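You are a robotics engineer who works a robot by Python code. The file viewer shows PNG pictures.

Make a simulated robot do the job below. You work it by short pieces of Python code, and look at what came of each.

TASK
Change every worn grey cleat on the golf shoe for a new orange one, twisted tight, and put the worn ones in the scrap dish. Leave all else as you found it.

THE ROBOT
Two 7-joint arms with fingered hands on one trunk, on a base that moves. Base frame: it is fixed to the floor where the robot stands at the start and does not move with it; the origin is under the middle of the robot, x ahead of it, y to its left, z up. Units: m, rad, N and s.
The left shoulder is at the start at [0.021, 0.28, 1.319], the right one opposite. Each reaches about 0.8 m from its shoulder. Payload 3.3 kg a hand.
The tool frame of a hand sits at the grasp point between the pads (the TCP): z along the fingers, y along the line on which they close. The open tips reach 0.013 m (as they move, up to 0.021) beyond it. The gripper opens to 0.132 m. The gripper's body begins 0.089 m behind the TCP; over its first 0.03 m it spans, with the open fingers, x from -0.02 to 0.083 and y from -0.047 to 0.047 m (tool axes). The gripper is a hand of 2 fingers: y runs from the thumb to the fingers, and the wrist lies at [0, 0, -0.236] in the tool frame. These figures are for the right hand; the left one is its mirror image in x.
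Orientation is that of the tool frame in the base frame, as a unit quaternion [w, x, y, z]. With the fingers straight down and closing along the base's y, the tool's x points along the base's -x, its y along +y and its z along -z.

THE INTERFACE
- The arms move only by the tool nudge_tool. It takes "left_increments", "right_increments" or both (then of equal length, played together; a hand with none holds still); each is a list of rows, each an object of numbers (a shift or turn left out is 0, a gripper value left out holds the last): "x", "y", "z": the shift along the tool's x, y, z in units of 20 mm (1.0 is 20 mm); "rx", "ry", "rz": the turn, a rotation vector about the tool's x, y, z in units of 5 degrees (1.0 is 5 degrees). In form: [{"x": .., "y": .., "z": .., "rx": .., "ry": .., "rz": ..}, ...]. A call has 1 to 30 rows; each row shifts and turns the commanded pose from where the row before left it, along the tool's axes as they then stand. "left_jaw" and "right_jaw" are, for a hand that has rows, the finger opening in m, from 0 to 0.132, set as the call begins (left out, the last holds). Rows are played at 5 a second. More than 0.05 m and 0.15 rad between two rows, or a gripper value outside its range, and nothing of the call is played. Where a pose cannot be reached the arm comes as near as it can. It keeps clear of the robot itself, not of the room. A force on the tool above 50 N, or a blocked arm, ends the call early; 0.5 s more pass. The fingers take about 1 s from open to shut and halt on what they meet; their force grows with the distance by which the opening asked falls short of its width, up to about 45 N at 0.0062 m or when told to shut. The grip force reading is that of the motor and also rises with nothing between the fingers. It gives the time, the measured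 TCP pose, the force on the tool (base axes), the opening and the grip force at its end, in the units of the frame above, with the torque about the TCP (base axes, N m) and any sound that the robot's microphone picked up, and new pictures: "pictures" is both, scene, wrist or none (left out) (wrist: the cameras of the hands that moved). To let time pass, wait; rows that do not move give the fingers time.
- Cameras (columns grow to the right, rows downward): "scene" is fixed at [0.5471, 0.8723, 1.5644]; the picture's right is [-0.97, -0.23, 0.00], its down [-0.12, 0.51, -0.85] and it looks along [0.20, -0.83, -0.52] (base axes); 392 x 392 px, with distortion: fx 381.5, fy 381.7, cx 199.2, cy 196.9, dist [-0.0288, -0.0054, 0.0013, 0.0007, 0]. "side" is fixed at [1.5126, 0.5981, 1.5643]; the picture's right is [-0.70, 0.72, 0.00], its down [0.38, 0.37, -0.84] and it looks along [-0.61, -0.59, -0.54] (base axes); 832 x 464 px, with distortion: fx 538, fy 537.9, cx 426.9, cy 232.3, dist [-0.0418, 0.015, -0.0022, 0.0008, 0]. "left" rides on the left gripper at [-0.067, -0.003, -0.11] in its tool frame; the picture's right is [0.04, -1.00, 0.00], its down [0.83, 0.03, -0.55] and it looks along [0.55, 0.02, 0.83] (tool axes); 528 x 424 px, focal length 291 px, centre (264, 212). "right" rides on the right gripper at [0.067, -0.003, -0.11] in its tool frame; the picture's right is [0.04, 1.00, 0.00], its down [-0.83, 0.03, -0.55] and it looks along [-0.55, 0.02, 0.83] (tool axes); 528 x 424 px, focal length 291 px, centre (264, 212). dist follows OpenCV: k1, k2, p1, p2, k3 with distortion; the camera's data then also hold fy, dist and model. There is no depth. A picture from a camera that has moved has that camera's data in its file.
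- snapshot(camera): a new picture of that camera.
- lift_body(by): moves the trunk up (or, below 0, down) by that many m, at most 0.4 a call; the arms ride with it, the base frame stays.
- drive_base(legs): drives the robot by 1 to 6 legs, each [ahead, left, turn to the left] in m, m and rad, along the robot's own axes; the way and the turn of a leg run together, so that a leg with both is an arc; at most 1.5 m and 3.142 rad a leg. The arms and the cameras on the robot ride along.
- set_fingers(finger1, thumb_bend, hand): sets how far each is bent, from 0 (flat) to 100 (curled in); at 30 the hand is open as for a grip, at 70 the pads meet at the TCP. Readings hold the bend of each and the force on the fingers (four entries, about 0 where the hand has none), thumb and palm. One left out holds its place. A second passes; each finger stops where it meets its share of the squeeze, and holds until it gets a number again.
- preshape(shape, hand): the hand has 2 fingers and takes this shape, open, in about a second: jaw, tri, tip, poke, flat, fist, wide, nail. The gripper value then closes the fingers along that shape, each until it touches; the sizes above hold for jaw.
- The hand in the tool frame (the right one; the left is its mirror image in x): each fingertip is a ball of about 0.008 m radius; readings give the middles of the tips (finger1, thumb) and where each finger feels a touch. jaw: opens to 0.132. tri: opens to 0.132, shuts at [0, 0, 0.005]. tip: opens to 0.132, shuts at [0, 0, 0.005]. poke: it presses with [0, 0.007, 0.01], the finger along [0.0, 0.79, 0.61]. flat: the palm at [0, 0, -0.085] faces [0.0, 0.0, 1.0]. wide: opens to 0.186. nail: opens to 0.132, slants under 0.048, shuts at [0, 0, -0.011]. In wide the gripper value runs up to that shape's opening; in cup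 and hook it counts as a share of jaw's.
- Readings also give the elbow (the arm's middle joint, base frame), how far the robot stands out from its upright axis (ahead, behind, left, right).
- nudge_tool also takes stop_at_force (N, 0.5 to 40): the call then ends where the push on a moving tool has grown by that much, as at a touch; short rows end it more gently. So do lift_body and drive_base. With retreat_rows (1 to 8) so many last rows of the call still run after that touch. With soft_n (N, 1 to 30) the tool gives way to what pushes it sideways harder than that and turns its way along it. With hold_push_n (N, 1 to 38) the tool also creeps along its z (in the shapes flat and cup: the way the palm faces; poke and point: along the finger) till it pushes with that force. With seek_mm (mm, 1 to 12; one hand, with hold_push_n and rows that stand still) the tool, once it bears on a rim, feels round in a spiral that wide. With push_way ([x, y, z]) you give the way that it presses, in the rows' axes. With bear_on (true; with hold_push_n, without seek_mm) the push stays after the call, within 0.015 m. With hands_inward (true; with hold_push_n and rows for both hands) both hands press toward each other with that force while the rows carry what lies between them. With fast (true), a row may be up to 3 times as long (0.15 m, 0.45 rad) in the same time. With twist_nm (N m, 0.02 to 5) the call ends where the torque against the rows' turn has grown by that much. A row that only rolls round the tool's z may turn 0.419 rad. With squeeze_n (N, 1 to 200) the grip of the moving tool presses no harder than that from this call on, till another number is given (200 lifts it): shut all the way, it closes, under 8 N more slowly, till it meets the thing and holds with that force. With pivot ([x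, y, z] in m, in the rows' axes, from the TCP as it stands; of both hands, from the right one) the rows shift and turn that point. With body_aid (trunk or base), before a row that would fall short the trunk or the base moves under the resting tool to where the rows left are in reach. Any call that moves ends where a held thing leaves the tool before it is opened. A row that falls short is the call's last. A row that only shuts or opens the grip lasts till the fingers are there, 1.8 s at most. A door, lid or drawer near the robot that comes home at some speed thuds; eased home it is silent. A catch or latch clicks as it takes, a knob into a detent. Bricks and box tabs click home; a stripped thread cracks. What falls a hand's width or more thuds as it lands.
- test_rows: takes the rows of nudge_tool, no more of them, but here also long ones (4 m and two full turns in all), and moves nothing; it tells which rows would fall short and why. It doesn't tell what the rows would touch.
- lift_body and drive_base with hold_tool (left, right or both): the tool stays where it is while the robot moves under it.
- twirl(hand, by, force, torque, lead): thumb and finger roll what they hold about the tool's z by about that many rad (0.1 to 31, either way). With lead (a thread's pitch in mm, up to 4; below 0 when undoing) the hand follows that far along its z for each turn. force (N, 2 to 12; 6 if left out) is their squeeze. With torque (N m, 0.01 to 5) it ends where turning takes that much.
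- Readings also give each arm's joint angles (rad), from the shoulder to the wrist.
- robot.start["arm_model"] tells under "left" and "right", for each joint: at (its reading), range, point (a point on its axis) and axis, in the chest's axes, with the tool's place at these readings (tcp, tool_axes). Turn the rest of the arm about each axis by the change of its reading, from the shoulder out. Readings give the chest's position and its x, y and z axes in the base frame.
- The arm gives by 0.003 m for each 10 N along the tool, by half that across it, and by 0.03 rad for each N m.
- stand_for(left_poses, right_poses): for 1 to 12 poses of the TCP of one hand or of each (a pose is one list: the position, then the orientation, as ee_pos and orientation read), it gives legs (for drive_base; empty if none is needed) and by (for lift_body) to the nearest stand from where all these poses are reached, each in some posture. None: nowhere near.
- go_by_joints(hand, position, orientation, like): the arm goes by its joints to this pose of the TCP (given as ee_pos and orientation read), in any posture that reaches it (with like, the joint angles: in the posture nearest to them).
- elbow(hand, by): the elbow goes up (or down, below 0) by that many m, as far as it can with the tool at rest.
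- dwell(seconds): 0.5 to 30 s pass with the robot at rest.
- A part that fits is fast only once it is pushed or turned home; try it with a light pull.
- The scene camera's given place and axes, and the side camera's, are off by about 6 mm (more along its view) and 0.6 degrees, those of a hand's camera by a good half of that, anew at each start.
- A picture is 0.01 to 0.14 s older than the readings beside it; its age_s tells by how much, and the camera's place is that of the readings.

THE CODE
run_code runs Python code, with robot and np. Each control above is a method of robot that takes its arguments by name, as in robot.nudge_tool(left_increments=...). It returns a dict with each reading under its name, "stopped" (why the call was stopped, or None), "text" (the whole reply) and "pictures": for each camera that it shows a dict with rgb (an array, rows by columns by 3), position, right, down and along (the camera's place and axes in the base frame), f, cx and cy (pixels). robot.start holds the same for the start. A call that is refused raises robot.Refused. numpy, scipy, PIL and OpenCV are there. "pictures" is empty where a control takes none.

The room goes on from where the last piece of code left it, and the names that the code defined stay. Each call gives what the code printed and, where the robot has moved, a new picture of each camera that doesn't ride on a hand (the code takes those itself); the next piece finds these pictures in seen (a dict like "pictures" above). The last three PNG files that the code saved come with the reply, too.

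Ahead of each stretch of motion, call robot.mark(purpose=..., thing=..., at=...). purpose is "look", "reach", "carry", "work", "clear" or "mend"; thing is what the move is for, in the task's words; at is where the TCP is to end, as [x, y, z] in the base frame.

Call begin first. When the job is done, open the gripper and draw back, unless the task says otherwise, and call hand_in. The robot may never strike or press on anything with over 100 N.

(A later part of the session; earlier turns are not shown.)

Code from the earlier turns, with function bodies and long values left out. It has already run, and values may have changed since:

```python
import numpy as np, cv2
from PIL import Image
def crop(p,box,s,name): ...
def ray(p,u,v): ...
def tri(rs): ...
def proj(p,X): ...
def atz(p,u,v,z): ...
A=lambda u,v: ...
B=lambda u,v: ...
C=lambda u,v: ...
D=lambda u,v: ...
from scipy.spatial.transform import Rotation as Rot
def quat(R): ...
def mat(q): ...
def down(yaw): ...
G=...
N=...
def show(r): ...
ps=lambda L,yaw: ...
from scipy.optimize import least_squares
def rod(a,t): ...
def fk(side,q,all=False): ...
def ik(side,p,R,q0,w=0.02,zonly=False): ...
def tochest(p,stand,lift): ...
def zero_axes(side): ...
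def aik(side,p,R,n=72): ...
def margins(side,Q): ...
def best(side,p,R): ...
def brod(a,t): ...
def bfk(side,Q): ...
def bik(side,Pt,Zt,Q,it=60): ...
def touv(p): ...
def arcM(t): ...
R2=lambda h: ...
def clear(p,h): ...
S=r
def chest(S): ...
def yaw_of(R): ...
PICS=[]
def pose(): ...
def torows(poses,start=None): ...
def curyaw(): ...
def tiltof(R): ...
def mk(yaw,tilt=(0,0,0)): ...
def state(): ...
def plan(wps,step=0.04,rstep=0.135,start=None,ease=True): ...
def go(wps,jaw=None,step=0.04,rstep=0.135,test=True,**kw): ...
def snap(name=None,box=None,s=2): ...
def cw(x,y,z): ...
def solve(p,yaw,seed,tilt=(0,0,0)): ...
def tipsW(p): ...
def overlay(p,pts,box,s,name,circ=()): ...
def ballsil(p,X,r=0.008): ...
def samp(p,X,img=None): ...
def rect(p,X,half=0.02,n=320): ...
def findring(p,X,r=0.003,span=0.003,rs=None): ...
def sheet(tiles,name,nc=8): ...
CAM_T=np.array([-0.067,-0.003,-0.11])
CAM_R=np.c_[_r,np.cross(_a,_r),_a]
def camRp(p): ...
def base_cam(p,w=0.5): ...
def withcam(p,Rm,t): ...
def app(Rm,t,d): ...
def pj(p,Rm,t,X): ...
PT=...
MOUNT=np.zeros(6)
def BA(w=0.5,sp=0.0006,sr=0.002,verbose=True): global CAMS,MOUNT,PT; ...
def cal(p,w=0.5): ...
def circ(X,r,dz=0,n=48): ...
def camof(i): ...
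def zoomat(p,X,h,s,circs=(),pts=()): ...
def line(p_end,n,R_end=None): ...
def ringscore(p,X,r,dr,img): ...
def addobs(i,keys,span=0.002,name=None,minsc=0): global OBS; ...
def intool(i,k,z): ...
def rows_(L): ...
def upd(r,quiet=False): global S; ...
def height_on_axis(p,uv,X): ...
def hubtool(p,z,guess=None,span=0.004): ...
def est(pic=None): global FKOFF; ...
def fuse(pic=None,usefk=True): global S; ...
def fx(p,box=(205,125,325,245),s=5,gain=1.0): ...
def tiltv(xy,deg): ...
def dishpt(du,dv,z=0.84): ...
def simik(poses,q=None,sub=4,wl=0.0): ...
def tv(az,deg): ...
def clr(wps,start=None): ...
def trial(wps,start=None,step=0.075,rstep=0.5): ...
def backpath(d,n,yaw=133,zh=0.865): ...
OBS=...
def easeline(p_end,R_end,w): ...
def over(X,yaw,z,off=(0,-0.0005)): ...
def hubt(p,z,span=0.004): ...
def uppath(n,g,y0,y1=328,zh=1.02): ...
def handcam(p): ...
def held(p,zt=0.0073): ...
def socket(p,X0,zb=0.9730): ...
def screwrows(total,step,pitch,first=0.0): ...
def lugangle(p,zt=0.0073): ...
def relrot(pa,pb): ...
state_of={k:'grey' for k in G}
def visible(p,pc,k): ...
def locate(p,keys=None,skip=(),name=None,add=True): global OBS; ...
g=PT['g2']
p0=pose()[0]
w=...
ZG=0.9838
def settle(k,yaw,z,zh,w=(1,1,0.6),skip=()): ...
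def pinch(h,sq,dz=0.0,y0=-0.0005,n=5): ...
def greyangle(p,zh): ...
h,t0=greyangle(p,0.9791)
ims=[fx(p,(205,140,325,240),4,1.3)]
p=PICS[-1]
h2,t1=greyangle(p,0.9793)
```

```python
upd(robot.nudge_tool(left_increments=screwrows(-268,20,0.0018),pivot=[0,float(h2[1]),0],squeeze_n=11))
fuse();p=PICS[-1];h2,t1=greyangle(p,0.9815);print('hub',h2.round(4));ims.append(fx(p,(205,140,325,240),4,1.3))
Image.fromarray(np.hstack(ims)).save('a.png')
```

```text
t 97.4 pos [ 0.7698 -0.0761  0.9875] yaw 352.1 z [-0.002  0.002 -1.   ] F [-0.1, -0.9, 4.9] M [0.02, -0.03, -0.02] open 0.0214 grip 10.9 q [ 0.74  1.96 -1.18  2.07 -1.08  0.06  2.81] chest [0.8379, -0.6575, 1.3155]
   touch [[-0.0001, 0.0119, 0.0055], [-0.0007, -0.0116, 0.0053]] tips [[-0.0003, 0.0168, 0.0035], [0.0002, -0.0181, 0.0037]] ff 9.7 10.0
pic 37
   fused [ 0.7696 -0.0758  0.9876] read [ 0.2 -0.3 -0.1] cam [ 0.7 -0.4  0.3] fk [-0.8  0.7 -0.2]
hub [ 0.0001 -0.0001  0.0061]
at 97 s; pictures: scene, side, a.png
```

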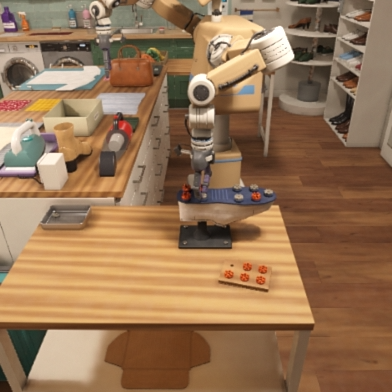

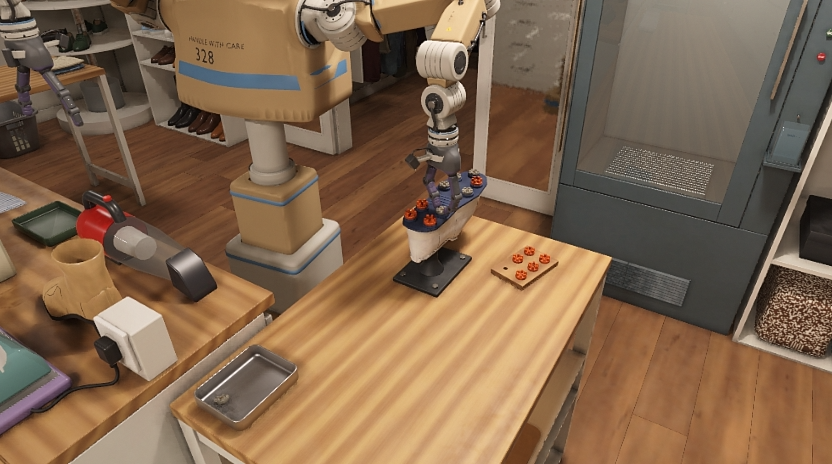

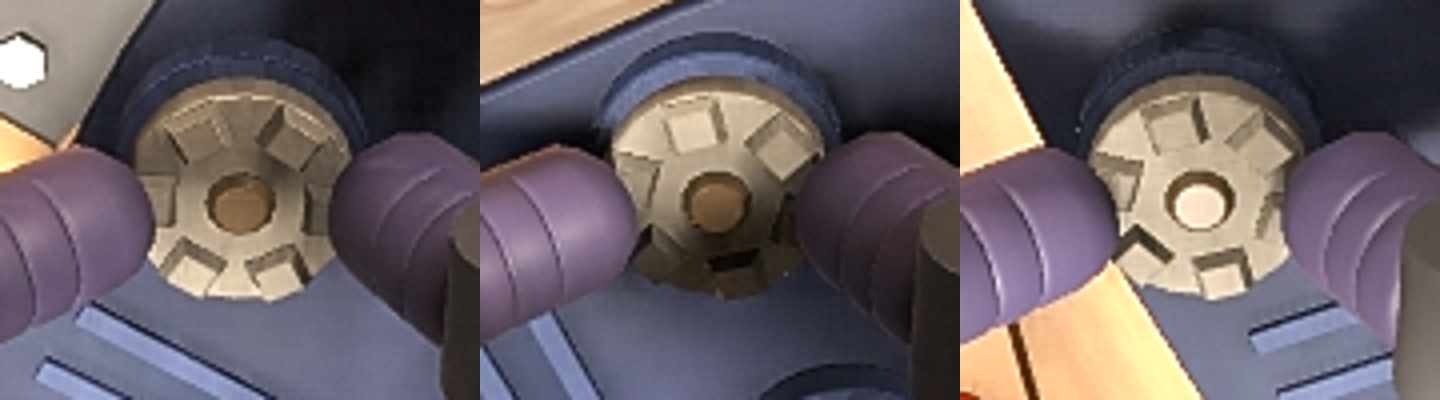

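```python
robot.mark(purpose='carry',thing='second worn grey cleat to the scrap dish',at=[float(a) for a in dishpt(0.025,0.016)])
upd(robot.nudge_tool(left_increments=rows_([(0,0,-0.002,0),(0,0,-0.002,0),(0,0,-0.003,0),(0,0,-0.005,0),(0,0,-0.009,0),(0,0,-0.012,0)])))
fuse();p=PICS[-1];Image.fromarray(fx(p,(160,90,370,270),5,1.3)).save('a.png')
d=dishpt(0.025,0.016,0.838);tl_=43
def outpath(g,d,tl_):
    w=[]
    if g[0]<0.72: w.append([0.76,-0.085,1.035,335]+tv(60,4))
    w+=[[0.86,-0.06,1.025,318]+tv(30,14),[0.94,-0.05,0.98,293]+tv(20,24),[1.06,-0.04,0.90,250]+tv(20,33),[d[0]-0.05,d[1]+0.008,0.865,214]+tiltv(d,tl_),d+[210]+tiltv(d,tl_)]
    return w
out=outpath(g,d,tl_);clr(out);trial(out,step=0.04,rstep=0.2);print(len(plan(out,rstep=0.145)))
```

```text
t 99.0 pos [ 0.7686 -0.0759  1.0189] yaw 352.0 z [-0.002  0.002 -1.   ] F [0.2, 0.1, 0.5] M [0.02, -0.02, 0.01] open 0.0207 grip 5.1 q [ 0.76  2.02 -1.09  2.1  -1.17  0.13  2.83] chest [0.8377, -0.657, 1.3154]
   touch [[0.0001, 0.0121, 0.0068], [0.0, -0.0108, 0.007]] tips [[-0.0003, 0.017, 0.0046], [0.0002, -0.0181, 0.0037]] ff 4.5 4.6
pic 38
   fused [ 0.7684 -0.0759  1.0192] read [ 0.2  0.  -0.3] cam [ 0.1 -0.2  0.8] fk [-0.3  0.1 -0.5]
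{'shoe': (0.01, 10), 'table': (0.014, 10), 'counter': (0.052, 2), 'box': (0.055, 2), 'vac': (0.123, 7), 'dish': (-0.011, 10)}
16 every row is in reach
21
at 99 s; pictures: scene, side, a.png
```

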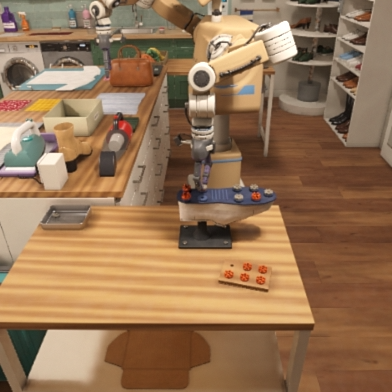

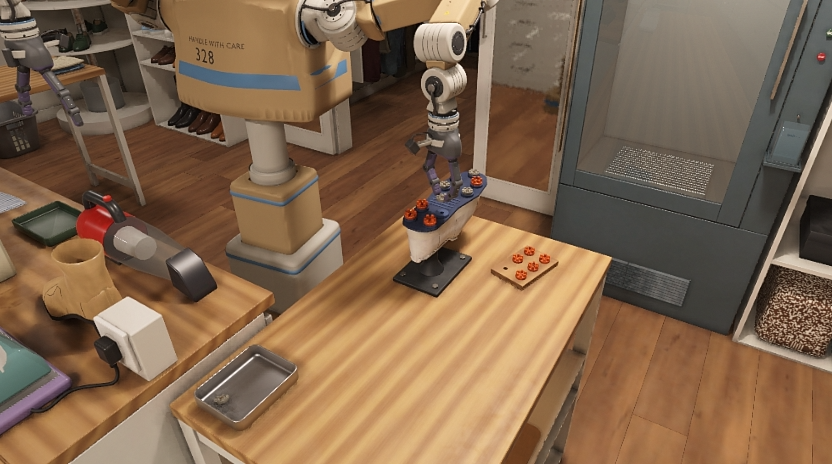

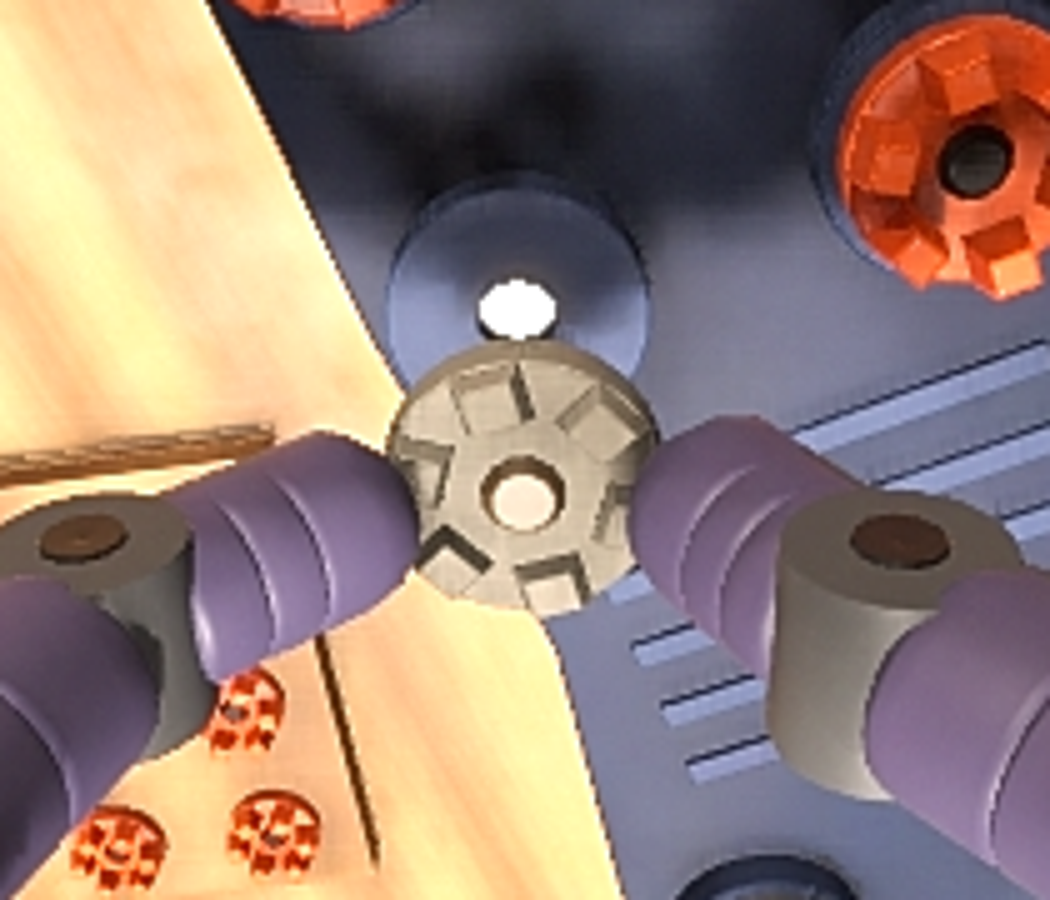

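```python
state_of['g2']='empty'
go(out,rstep=0.145)
p=snap();a=fx(p,(132,60,396,272),3)
if S['left_touch']:
    robot.mark(purpose='clear',thing='worn grey cleat: let it go in the scrap dish',at=[float(a_) for a_ in d])
    upd(robot.nudge_tool(left_increments=rows_([(0,0,0,0)]),left_jaw=0.037))
p=snap();Image.fromarray(np.hstack([a,fx(p,(132,60,396,272),3)])).save('a.png')
n=PT['n2']
def backpath(d,n,yaw=223,zh=0.852):
    return [[d[0]-0.05,d[1]+0.02,0.885,210]+tiltv(d,36),[1.0,0.06,0.90,214]+tv(50,22),[0.79,0.10,0.885,220]+tv(80,5),list(over(n,yaw,zh))+[yaw]]
back=backpath(d,n);clr(back+[list(over(n,223,0.829))+[223]]);trial(back+[list(over(n,223,0.829))+[223]])
```

```text
t 101.5 pos [ 0.9555 -0.0488  0.9695] yaw 287.8 z [ 0.4    0.141 -0.906] F [-1.5, -0.2, 0.3] M [0.0, -0.03, 0.01] open 0.0028 grip 0.1 q [ 0.7   1.68 -1.1   1.98 -0.74 -0.18  1.75] chest [0.8375, -0.6574, 1.3155]
   > heard: thud
   > stopped in row 11 (left hand): the held thing left the tool; the commanded pose is now the measured one
pic 39
pic 40
{'shoe': (0.015, 5), 'table': (0.002, 10), 'counter': (0.107, 2), 'box': (0.099, 2), 'vac': (0.178, 2), 'dish': (0.036, 10)}
14 every row is in reach
at 102 s; pictures: scene, side, a.png
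```

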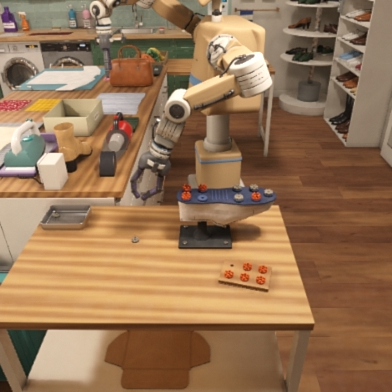

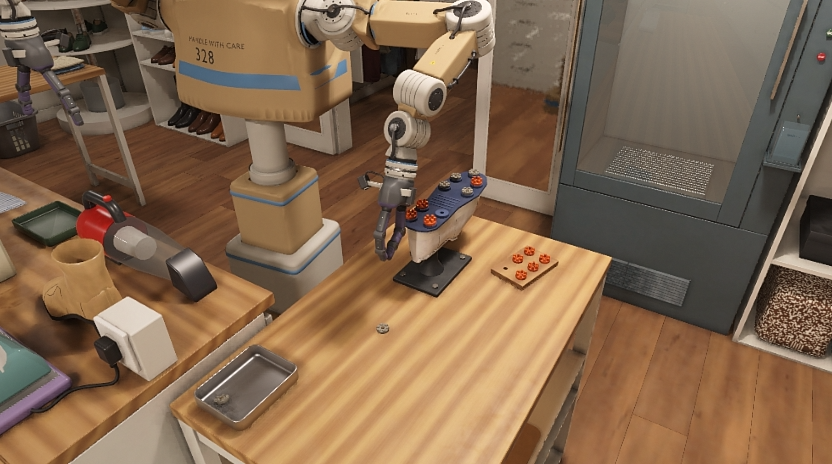

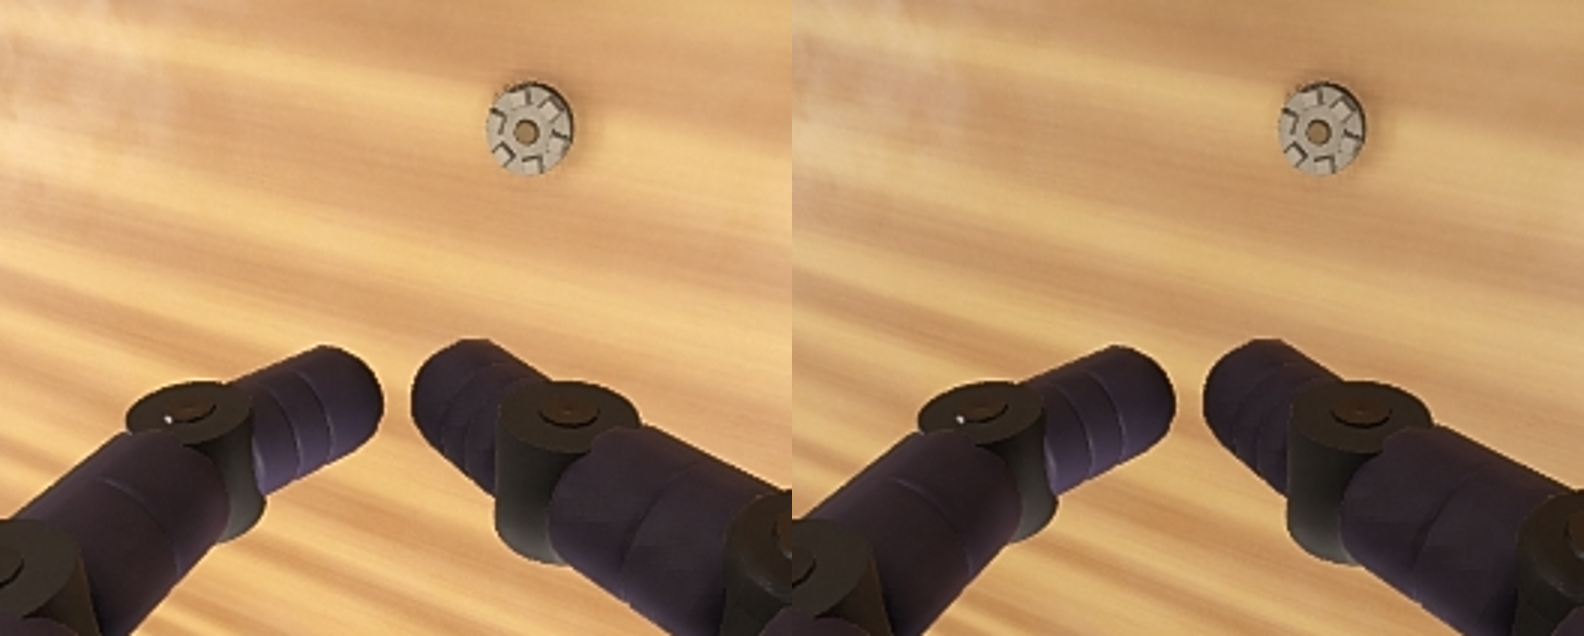

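```python
sd_=robot.snapshot(camera='side')['pictures']['side'];sc_=robot.snapshot(camera='scene')['pictures']['scene']
cs,cd=withcam(sc_,*CAMS['scene']),withcam(sd_,*CAMS['side'])
fuse(PICS[-1],usefk=False);ph=handcam(PICS[-1])
Xf,e=tri([ray(cs,135.0,239.0),ray(cd,382.5,327.5),ray(ph,132+526/3-.5,60+132/3-.5)]);print(Xf.round(4),np.round(e,4))
Image.fromarray(np.hstack([zoomat(cs,Xf,12,20,pts=[Xf]),zoomat(cd,Xf,12,20,pts=[Xf]),zoomat(ph,Xf,24,10,[circ(Xf,0.013,-0.001)],[Xf])])).save('a.png')
```

```text
fused [ 0.9557 -0.0494  0.9694] read [-0.2  0.6  0.1] cam [ 0.2 -0.6 -0.1] fk [-0.5  0.2  1. ]
[ 0.9866 -0.0366  0.8056] [0.0013 0.0011 0.0011]
at 102 s; pictures: a.png
```

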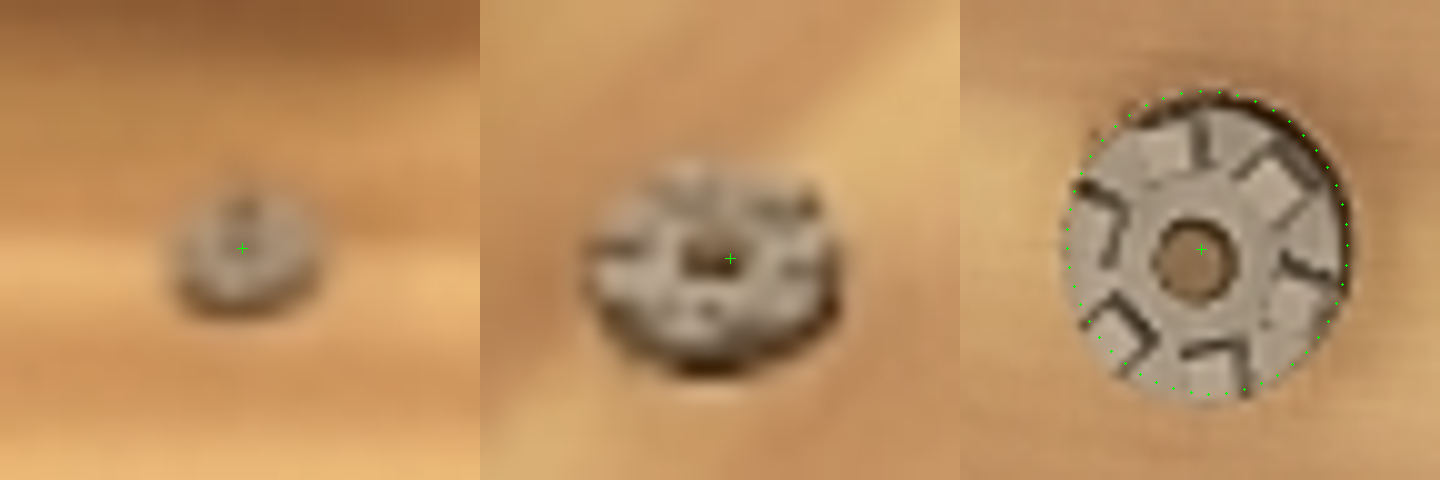

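```python
robot.mark(purpose='mend',thing='fallen worn grey cleat on the table',at=[float(Xf[0]),float(Xf[1]),0.803])
w=[[0.987,-0.037,0.91,268]+tv(20,10),[Xf[0],Xf[1],0.865,255]]
clr(w)
if trial(w,step=0.03,rstep=0.2):
    go(w,step=0.03,jaw=0.06)
    upd(robot.preshape(shape='nail',hand='left'));print(S['left_fingertips'])
    fuse(usefk=False);p=PICS[-1];crop(p,(0,0,528,424),2,'a.png')
```

```text
{'shoe': (0.028, 3), 'table': (0.038, 10), 'counter': (0.196, 2), 'box': (0.292, 2), 'vac': (0.256, 5), 'dish': (0.151, 0)}
4 every row is in reach
t 104.1 pos [ 0.9863 -0.0377  0.8657] yaw 255.5 z [-0.004 -0.001 -1.   ] F [-0.4, 0.1, -0.4] M [0.04, 0.0, 0.05] open 0.0589 grip 0.0 q [ 0.98  1.01 -1.16  1.07 -1.33 -0.22  0.9 ] chest [0.8387, -0.655, 1.3158]
t 105.0 pos [ 0.9863 -0.0376  0.8657] yaw 255.5 z [-0.002 -0.001 -1.   ] F [0.1, -0.9, 0.2] M [0.02, -0.03, 0.0] open 0.1253 grip 0.1 q [ 0.98  1.01 -1.15  1.07 -1.33 -0.22  0.9 ] chest [0.8387, -0.655, 1.3158]
[[0.0002, 0.0741, 0.0058], [0.0002, -0.0728, 0.0046]]
pic 41
   fused [ 0.9863 -0.0378  0.8652] read [0.  0.2 0.5] cam [-0.  -0.2 -0.5] fk [-1.1  3.7  1.1]
at 105 s; pictures: scene, side, a.png
```

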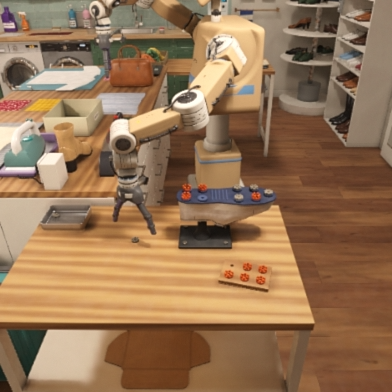

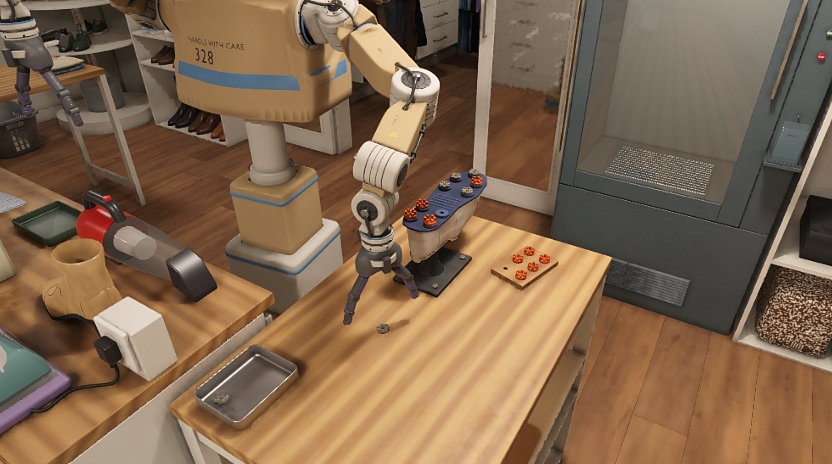

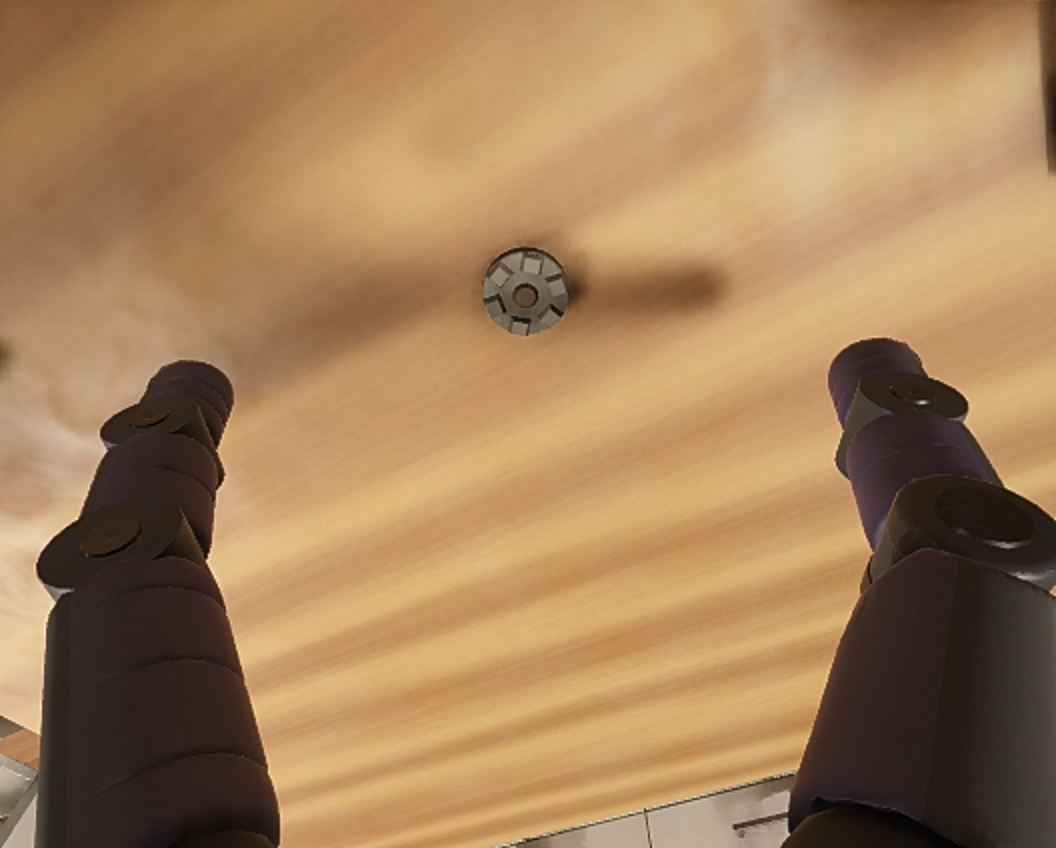

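```python
pc=handcam(p);X1,sc=findring(pc,Xf,0.0036,0.004);X0,_=findring(ph,Xf,0.0036,0.004)
Xf2,e=tri([ray(pc,*proj(pc,X1)[0]),ray(ph,*proj(ph,X0)[0]),ray(cd,382.0,327.5),ray(cs,135.0,238.6)]);print(X1.round(4),Xf2.round(4),np.round(e,4))
upd(robot.nudge_tool(left_increments=torows(easeline(over(Xf2,255,0.825),down(255),[1,2,2,2,2,2,1.5,1,0.5])),left_jaw=0.037));print(S['left_fingertips'])
fuse(usefk=False);p=PICS[-1];print(hubt(p,Xf2[2]))
sd_=robot.snapshot(camera='side')['pictures']['side'];cd=withcam(sd_,*CAMS['side'])
Image.fromarray(np.hstack([fx(p,(160,110,370,270),4),zoomat(cd,pose()[0],32,10)])).save('a.png')
```

```text
[ 0.9874 -0.0371  0.8056] [ 0.987  -0.0372  0.8061] [0.0004 0.0015 0.0016 0.0014]
t 107.3 pos [ 0.9862 -0.035   0.8251] yaw 254.9 z [-0.005 -0.004 -1.   ] F [-0.6, -0.5, 0.1] M [-0.02, 0.0, 0.01] open 0.0423 grip 0.0 q [ 0.93  0.94 -1.19  0.91 -1.22 -0.19  0.8 ] chest [0.8388, -0.6551, 1.3158]
[[-0.0001, 0.0249, -0.0111], [0.0, -0.0314, -0.009]]
pic 42
   fused [ 0.9868 -0.0355  0.825 ] read [-0.6  0.5  0.1] cam [ 0.6 -0.5 -0.1] fk [-1.3  1.9  1.2]
(array([-0.00018666,  0.00042743,  0.01895114]), array([ 0.98708276, -0.03590366,  0.80609599]), np.float64(3.4076024940333816))
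at 107 s; pictures: scene, side, a.png
```

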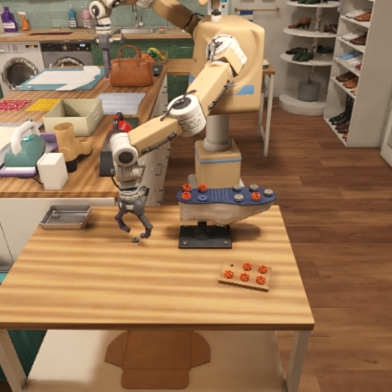

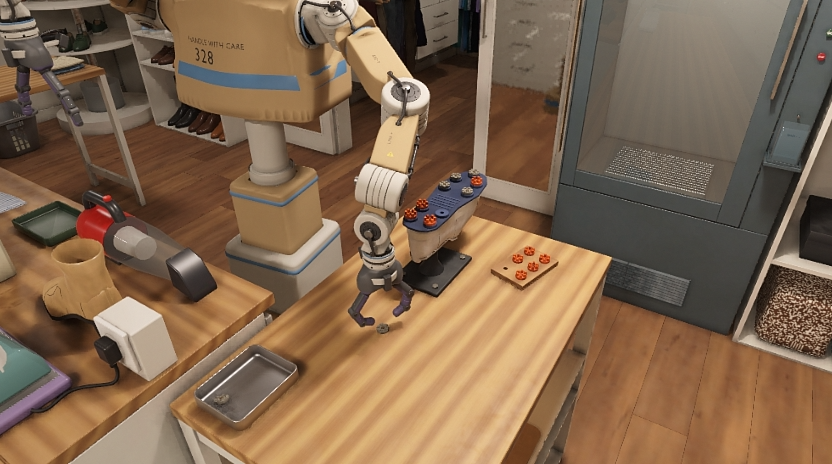

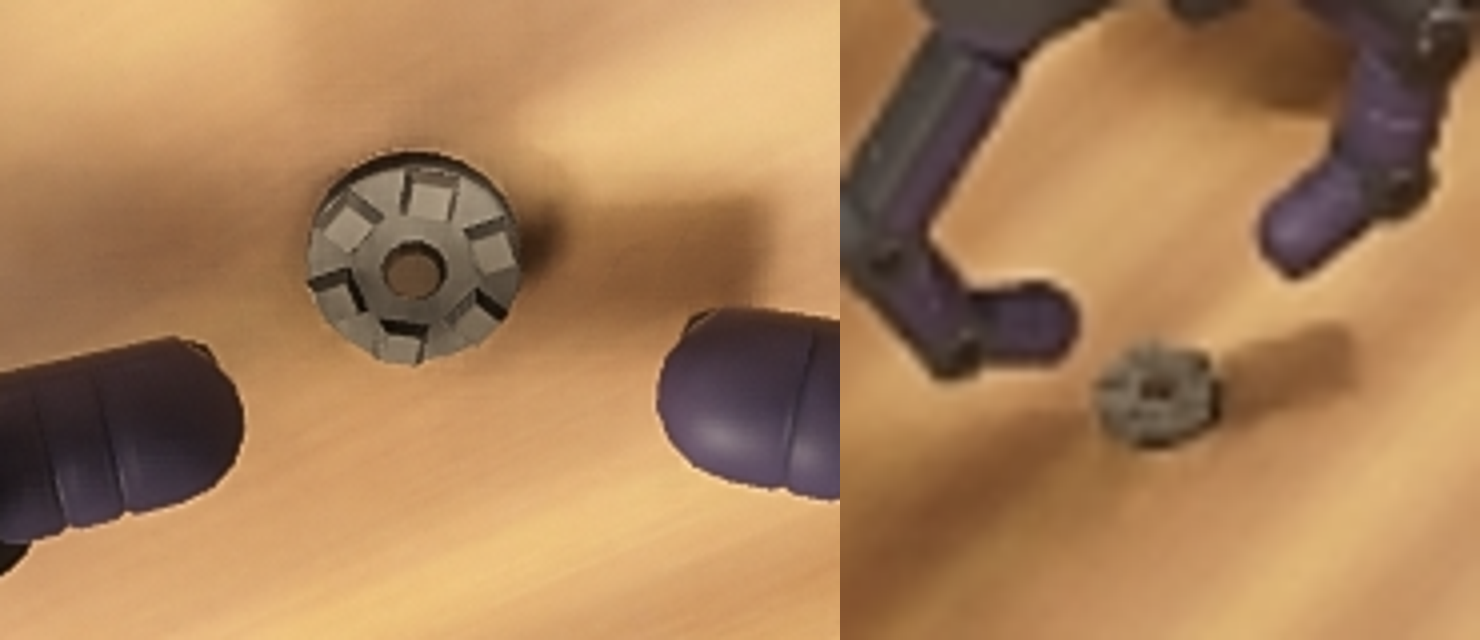

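```python
upd(robot.nudge_tool(left_increments=rows_([(0,0.0005,0.007,0),(0,0.0005,0.007,0),(0,0,0.005,0),(0,0,0.003,0)]+[(0,0,0.0012,0)]*6),stop_at_force=2.5));print(S['left_fingertips'])
p=snap();a=fx(p,(160,130,370,290),4)
upd(robot.nudge_tool(left_increments=rows_([(0,0,0,0)]*6),left_jaw=0.0,squeeze_n=5,hold_push_n=3))
p=snap();Image.fromarray(np.hstack([a,fx(p,(160,130,370,290),4)])).save('a.png')
```

```text
t 110.2 pos [ 0.9877 -0.0355  0.7967] yaw 254.9 z [-0.005 -0.004 -1.   ] F [0.1, 1.0, 1.4] M [0.02, -0.01, 0.01] open 0.0368 grip 0.0 q [ 0.91  0.85 -1.22  0.75 -1.14 -0.15  0.72] chest [0.8386, -0.6553, 1.3158]
   touch [[0.001, 0.0216, -0.0032], None] tips [[-0.0008, 0.0258, -0.0114], [-0.0003, -0.0275, -0.0112]] ff 1.3 0.1
   > stopped in row 10 (left hand): the force on the tool changed by as much as was asked; the commanded pose now lies on the row's line, as far along as the tool got
[[-0.0008, 0.0258, -0.0114], [-0.0003, -0.0275, -0.0112]]
pic 43
t 112.8 pos [ 0.9877 -0.0352  0.7966] yaw 255.0 z [-0.005 -0.004 -1.   ] F [-0.5, 0.0, 3.3] M [0.04, 0.03, -0.04] open 0.0158 grip 5.2 q [ 0.91  0.85 -1.23  0.74 -1.14 -0.15  0.72] chest [0.8387, -0.6555, 1.3159]
   touch [[-0.0008, 0.0087, -0.0099], [0.0002, -0.0134, -0.0091]] tips [[0.0001, 0.0132, -0.0121], [0.0001, -0.018, -0.0117]] ff 4.4 5.3
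pic 44
at 113 s; pictures: scene, side, a.png
```

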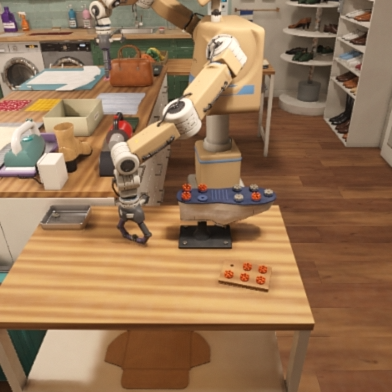

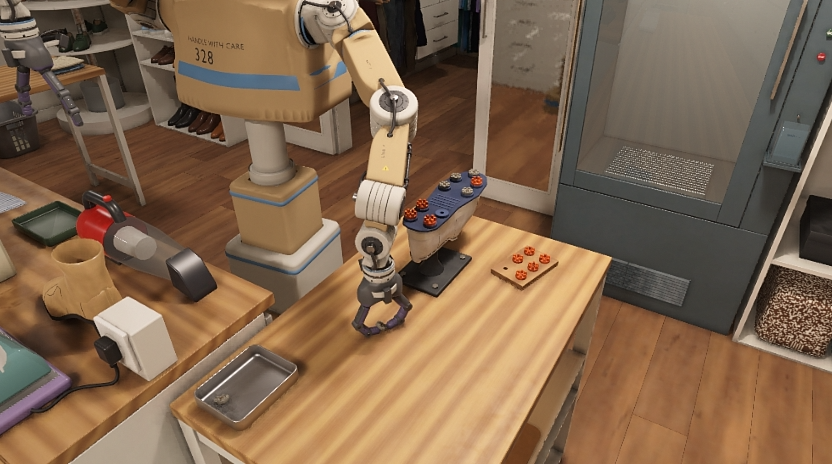

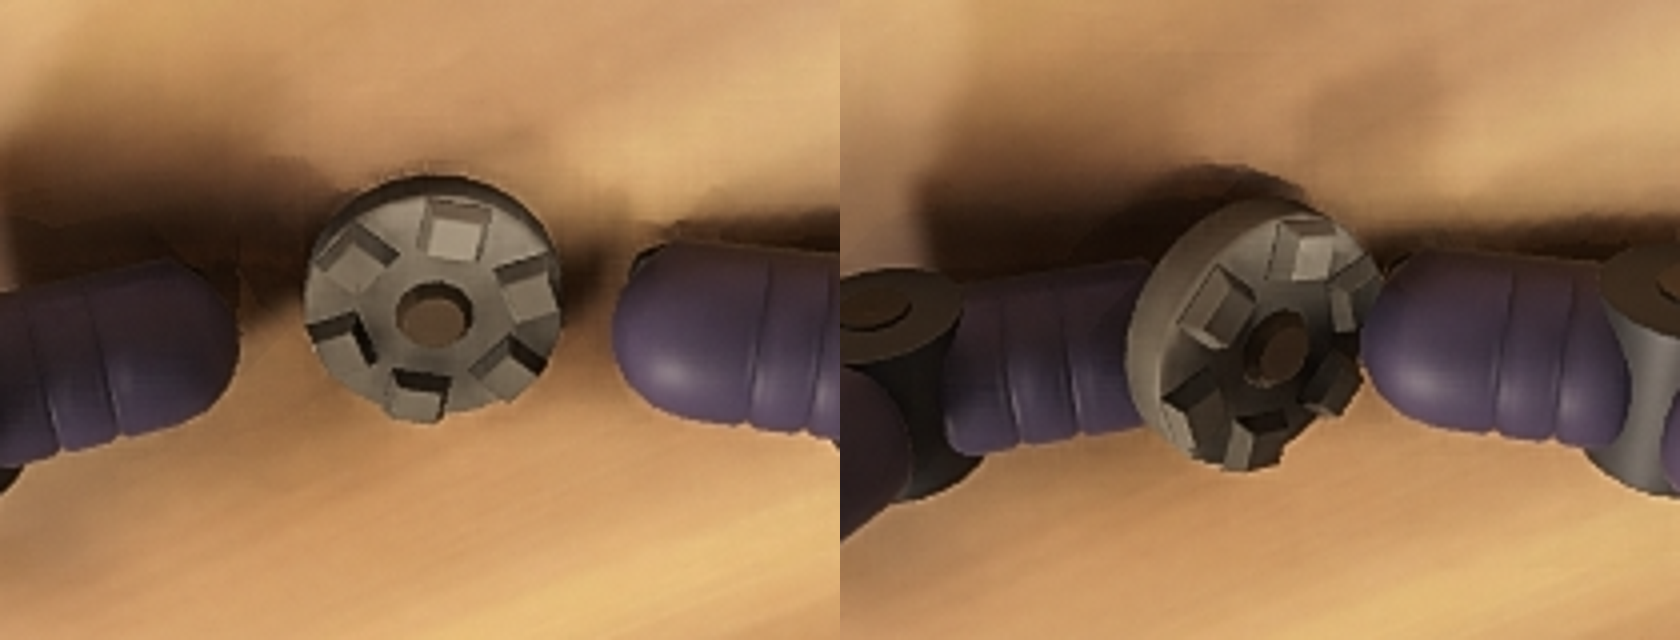

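```python
robot.mark(purpose='mend',thing='fallen worn grey cleat: lift it from the table',at=[float(Xf[0]),float(Xf[1]),0.82])
upd(robot.nudge_tool(left_increments=rows_([(0,0,-0.006,0),(0,0,-0.008,0),(0,0,-0.008,0),(0,0,0,0),(0,0,0,0)])))
p=snap();sd_=robot.snapshot(camera='side')['pictures']['side'];cd=withcam(sd_,*CAMS['side'])
Image.fromarray(np.hstack([fx(p,(160,130,370,290),4),zoomat(cd,pose()[0],32,10)])).save('a.png')
```

```text
t 114.0 pos [ 0.9871 -0.0342  0.817 ] yaw 255.0 z [-0.005 -0.004 -1.   ] F [1.3, -0.2, -0.6] M [0.01, 0.0, 0.01] open 0.015 grip 2.4 q [ 0.92  0.91 -1.19  0.86 -1.19 -0.18  0.77] chest [0.8388, -0.655, 1.3158]
   touch [[-0.0002, 0.0077, -0.0111], [-0.0002, -0.012, -0.0089]] tips [[0.0001, 0.0132, -0.0121], [0.0001, -0.0174, -0.0105]] ff 2.6 2.6
pic 45
at 114 s; pictures: scene, side, a.png
```

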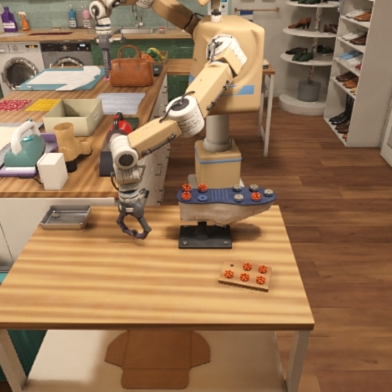

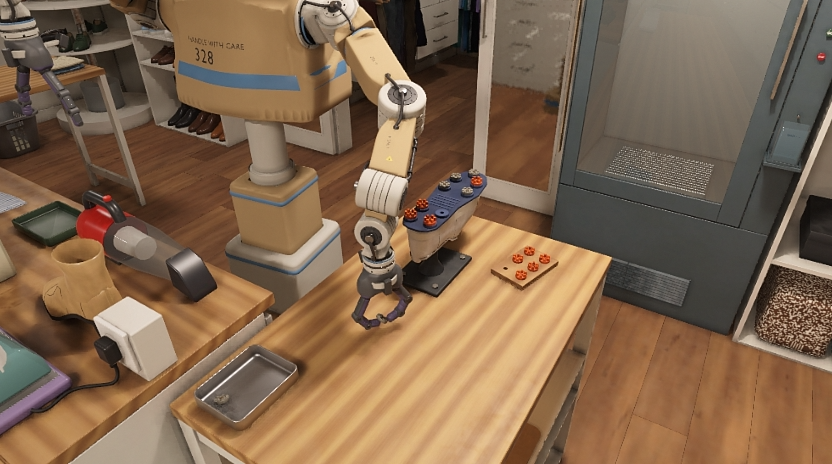

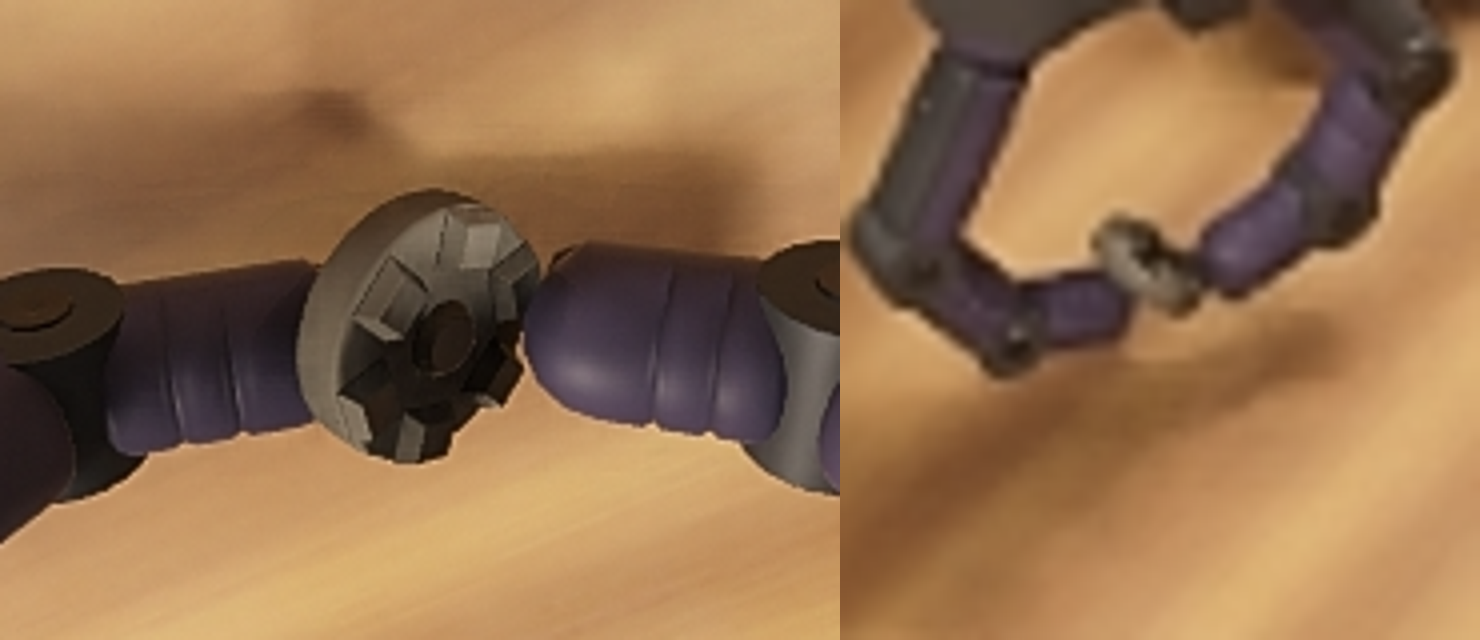

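```python
d=dishpt(-0.03,0.01,0.831);tl_=32
out=[[1.08,-0.05,0.838,240]+tv(30,16),[d[0]-0.05,d[1]+0.003,0.842,218]+tiltv(d,28),d+[210]+tiltv(d,tl_)]
clr(out)
if trial(out,step=0.03,rstep=0.15):
    robot.mark(purpose='carry',thing='fallen worn grey cleat to the scrap dish',at=[float(a) for a in d])
    go(out,step=0.03)
    p=snap();a=fx(p,(132,60,396,272),3)
    if S['left_touch']:
        robot.mark(purpose='clear',thing='worn grey cleat: let it go in the scrap dish',at=[float(a_) for a_ in d])
        upd(robot.nudge_tool(left_increments=rows_([(0,0,0,0)]),left_jaw=0.04))
    p=snap();Image.fromarray(np.hstack([a,fx(p,(132,60,396,272),3)])).save('a.png')
```

```text
{'shoe': (0.084, 5), 'table': (-0.008, 10), 'counter': (0.048, 2), 'box': (0.071, 2), 'vac': (0.134, 7), 'dish': (-0.012, 10)}
9 every row is in reach
t 116.6 pos [ 1.2331 -0.0928  0.8313] yaw 209.7 z [ 0.452  0.283 -0.846] F [-0.1, -0.3, -0.6] M [0.03, 0.0, -0.05] open 0.013 grip 3.3 q [ 0.99  0.59 -1.37  0.91 -0.57 -0.46  0.14] chest [0.8404, -0.6562, 1.3149]
   touch [[-0.0015, 0.0058, -0.0094], [-0.0021, -0.0107, -0.0054]] tips [[-0.0003, 0.0119, -0.0119], [0.0002, -0.0166, -0.0123]] ff 1.5 1.6
pic 46
t 118.0 pos [ 1.233  -0.0927  0.8312] yaw 209.7 z [ 0.452  0.283 -0.846] F [0.2, 0.0, 0.5] M [-0.01, 0.01, 0.0] open 0.0382 grip 0.1 q [ 0.99  0.59 -1.37  0.91 -0.57 -0.46  0.14] chest [0.8406, -0.6563, 1.3149]
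pic 47
at 118 s; pictures: scene, side, a.png
```

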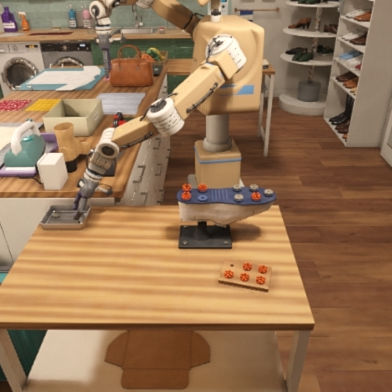

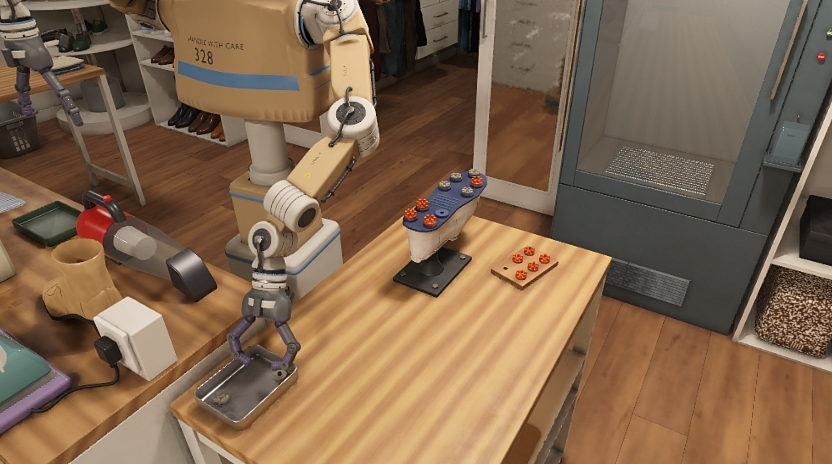

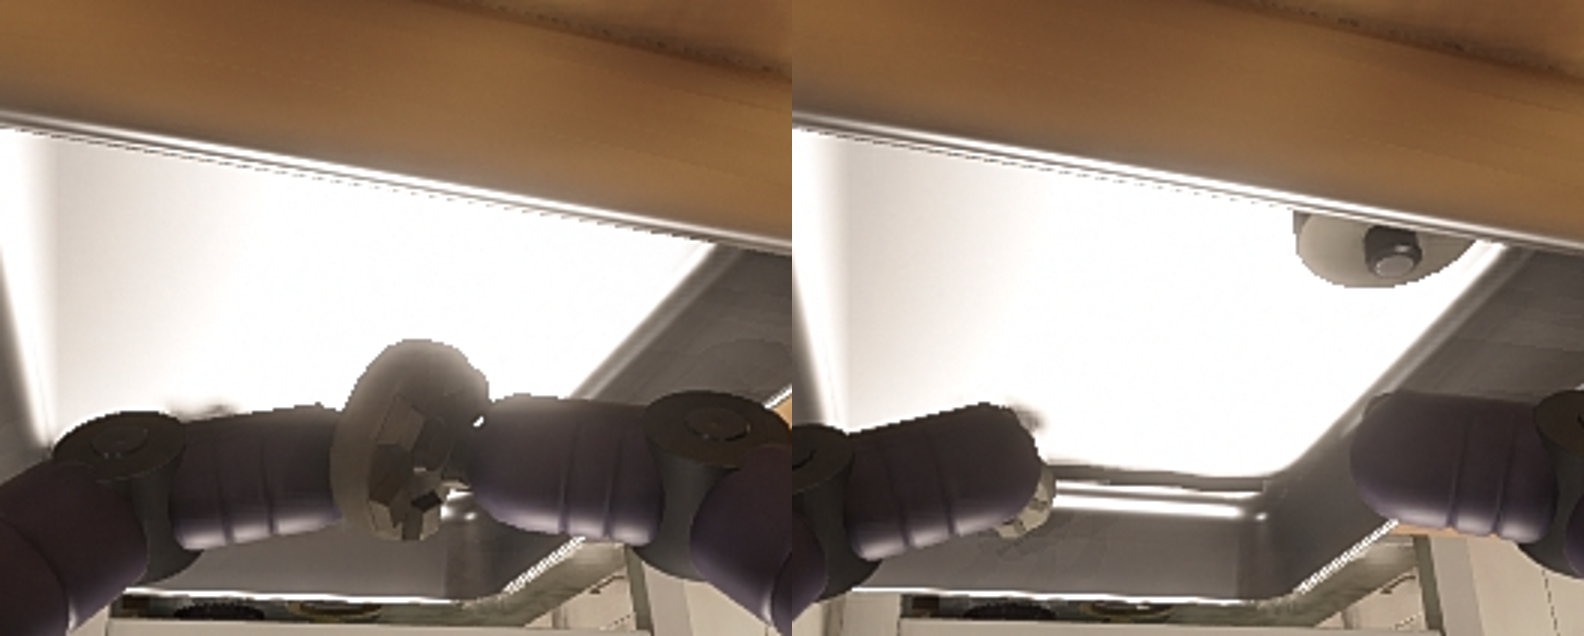

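```python
n=PT['n4'];robot.mark(purpose='reach',thing='second new orange cleat on the board',at=[float(n[0]),float(n[1]),0.829])
back=backpath(d,n);clr(back)
if trial(back+[list(over(n,223,0.829))+[223]]):
    go([[d[0]-0.04,d[1]+0.015,0.88,210]+tiltv(d,32),[1.08,0.02,0.90,213]+tv(42,25)],rstep=0.145)
    upd(robot.preshape(shape='tip',hand='left'))
    go([[0.80,0.10,0.885,220]+tv(80,6),list(over(n,223,0.850))+[223]],jaw=0.037,rstep=0.145)
    fuse(usefk=False);p=PICS[-1];locate(p,name='b.png');print(hubt(p,n[2]),S['left_fingertips']);crop(p,(0,0,528,424),2,'a.png')
```

```text
{'shoe': (0.016, 5), 'table': (0.012, 10), 'counter': (0.049, 2), 'box': (0.073, 2), 'vac': (0.134, 7), 'dish': (-0.012, 10)}
10 every row is in reach
t 119.8 pos [1.0781 0.0201 0.9009] yaw 213.1 z [ 0.315  0.283 -0.906] F [0.6, 0.2, 0.2] M [0.0, -0.04, -0.01] open 0.0382 grip 0.0 q [ 1.03  1.1  -1.3   1.28 -0.88 -0.35  0.22] chest [0.8393, -0.6553, 1.3143]
t 120.7 pos [1.0782 0.0201 0.901 ] yaw 213.0 z [ 0.313  0.284 -0.906] F [0.4, -1.0, 0.4] M [-0.01, 0.02, -0.03] open 0.1298 grip 0.2 q [ 1.03  1.1  -1.3   1.28 -0.88 -0.36  0.22] chest [0.8396, -0.6555, 1.3143]
t 123.8 pos [0.6601 0.0699 0.8483] yaw 223.2 z [ 0.008 -0.003 -1.   ] F [-0.8, -0.2, 0.0] M [0.02, 0.0, -0.01] open 0.0354 grip 0.0 q [ 0.39  1.5  -1.44  0.86 -0.61  0.55  0.02] chest [0.8366, -0.6554, 1.314]
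pic 48
   fused [0.6596 0.0701 0.8478] read [ 0.5 -0.2  0.5] cam [-0.5  0.2 -0.5] fk [-0.   2.  -1.2]
   located [0.6599 0.0706 0.8475] shift [ 0.2  0.5 -0.3] ['n6', 'n2', 'n5', 'n4'] rms px 0.12
(array([ 0.00054993, -0.00144396,  0.02592957]), array([0.65947175, 0.07195643, 0.82159034]), np.float64(6.51200606314363)) [[0.0002, 0.0267, 0.0051], [-0.0001, -0.027, 0.0058]]
at 124 s; pictures: scene, side, b.png, a.png
```

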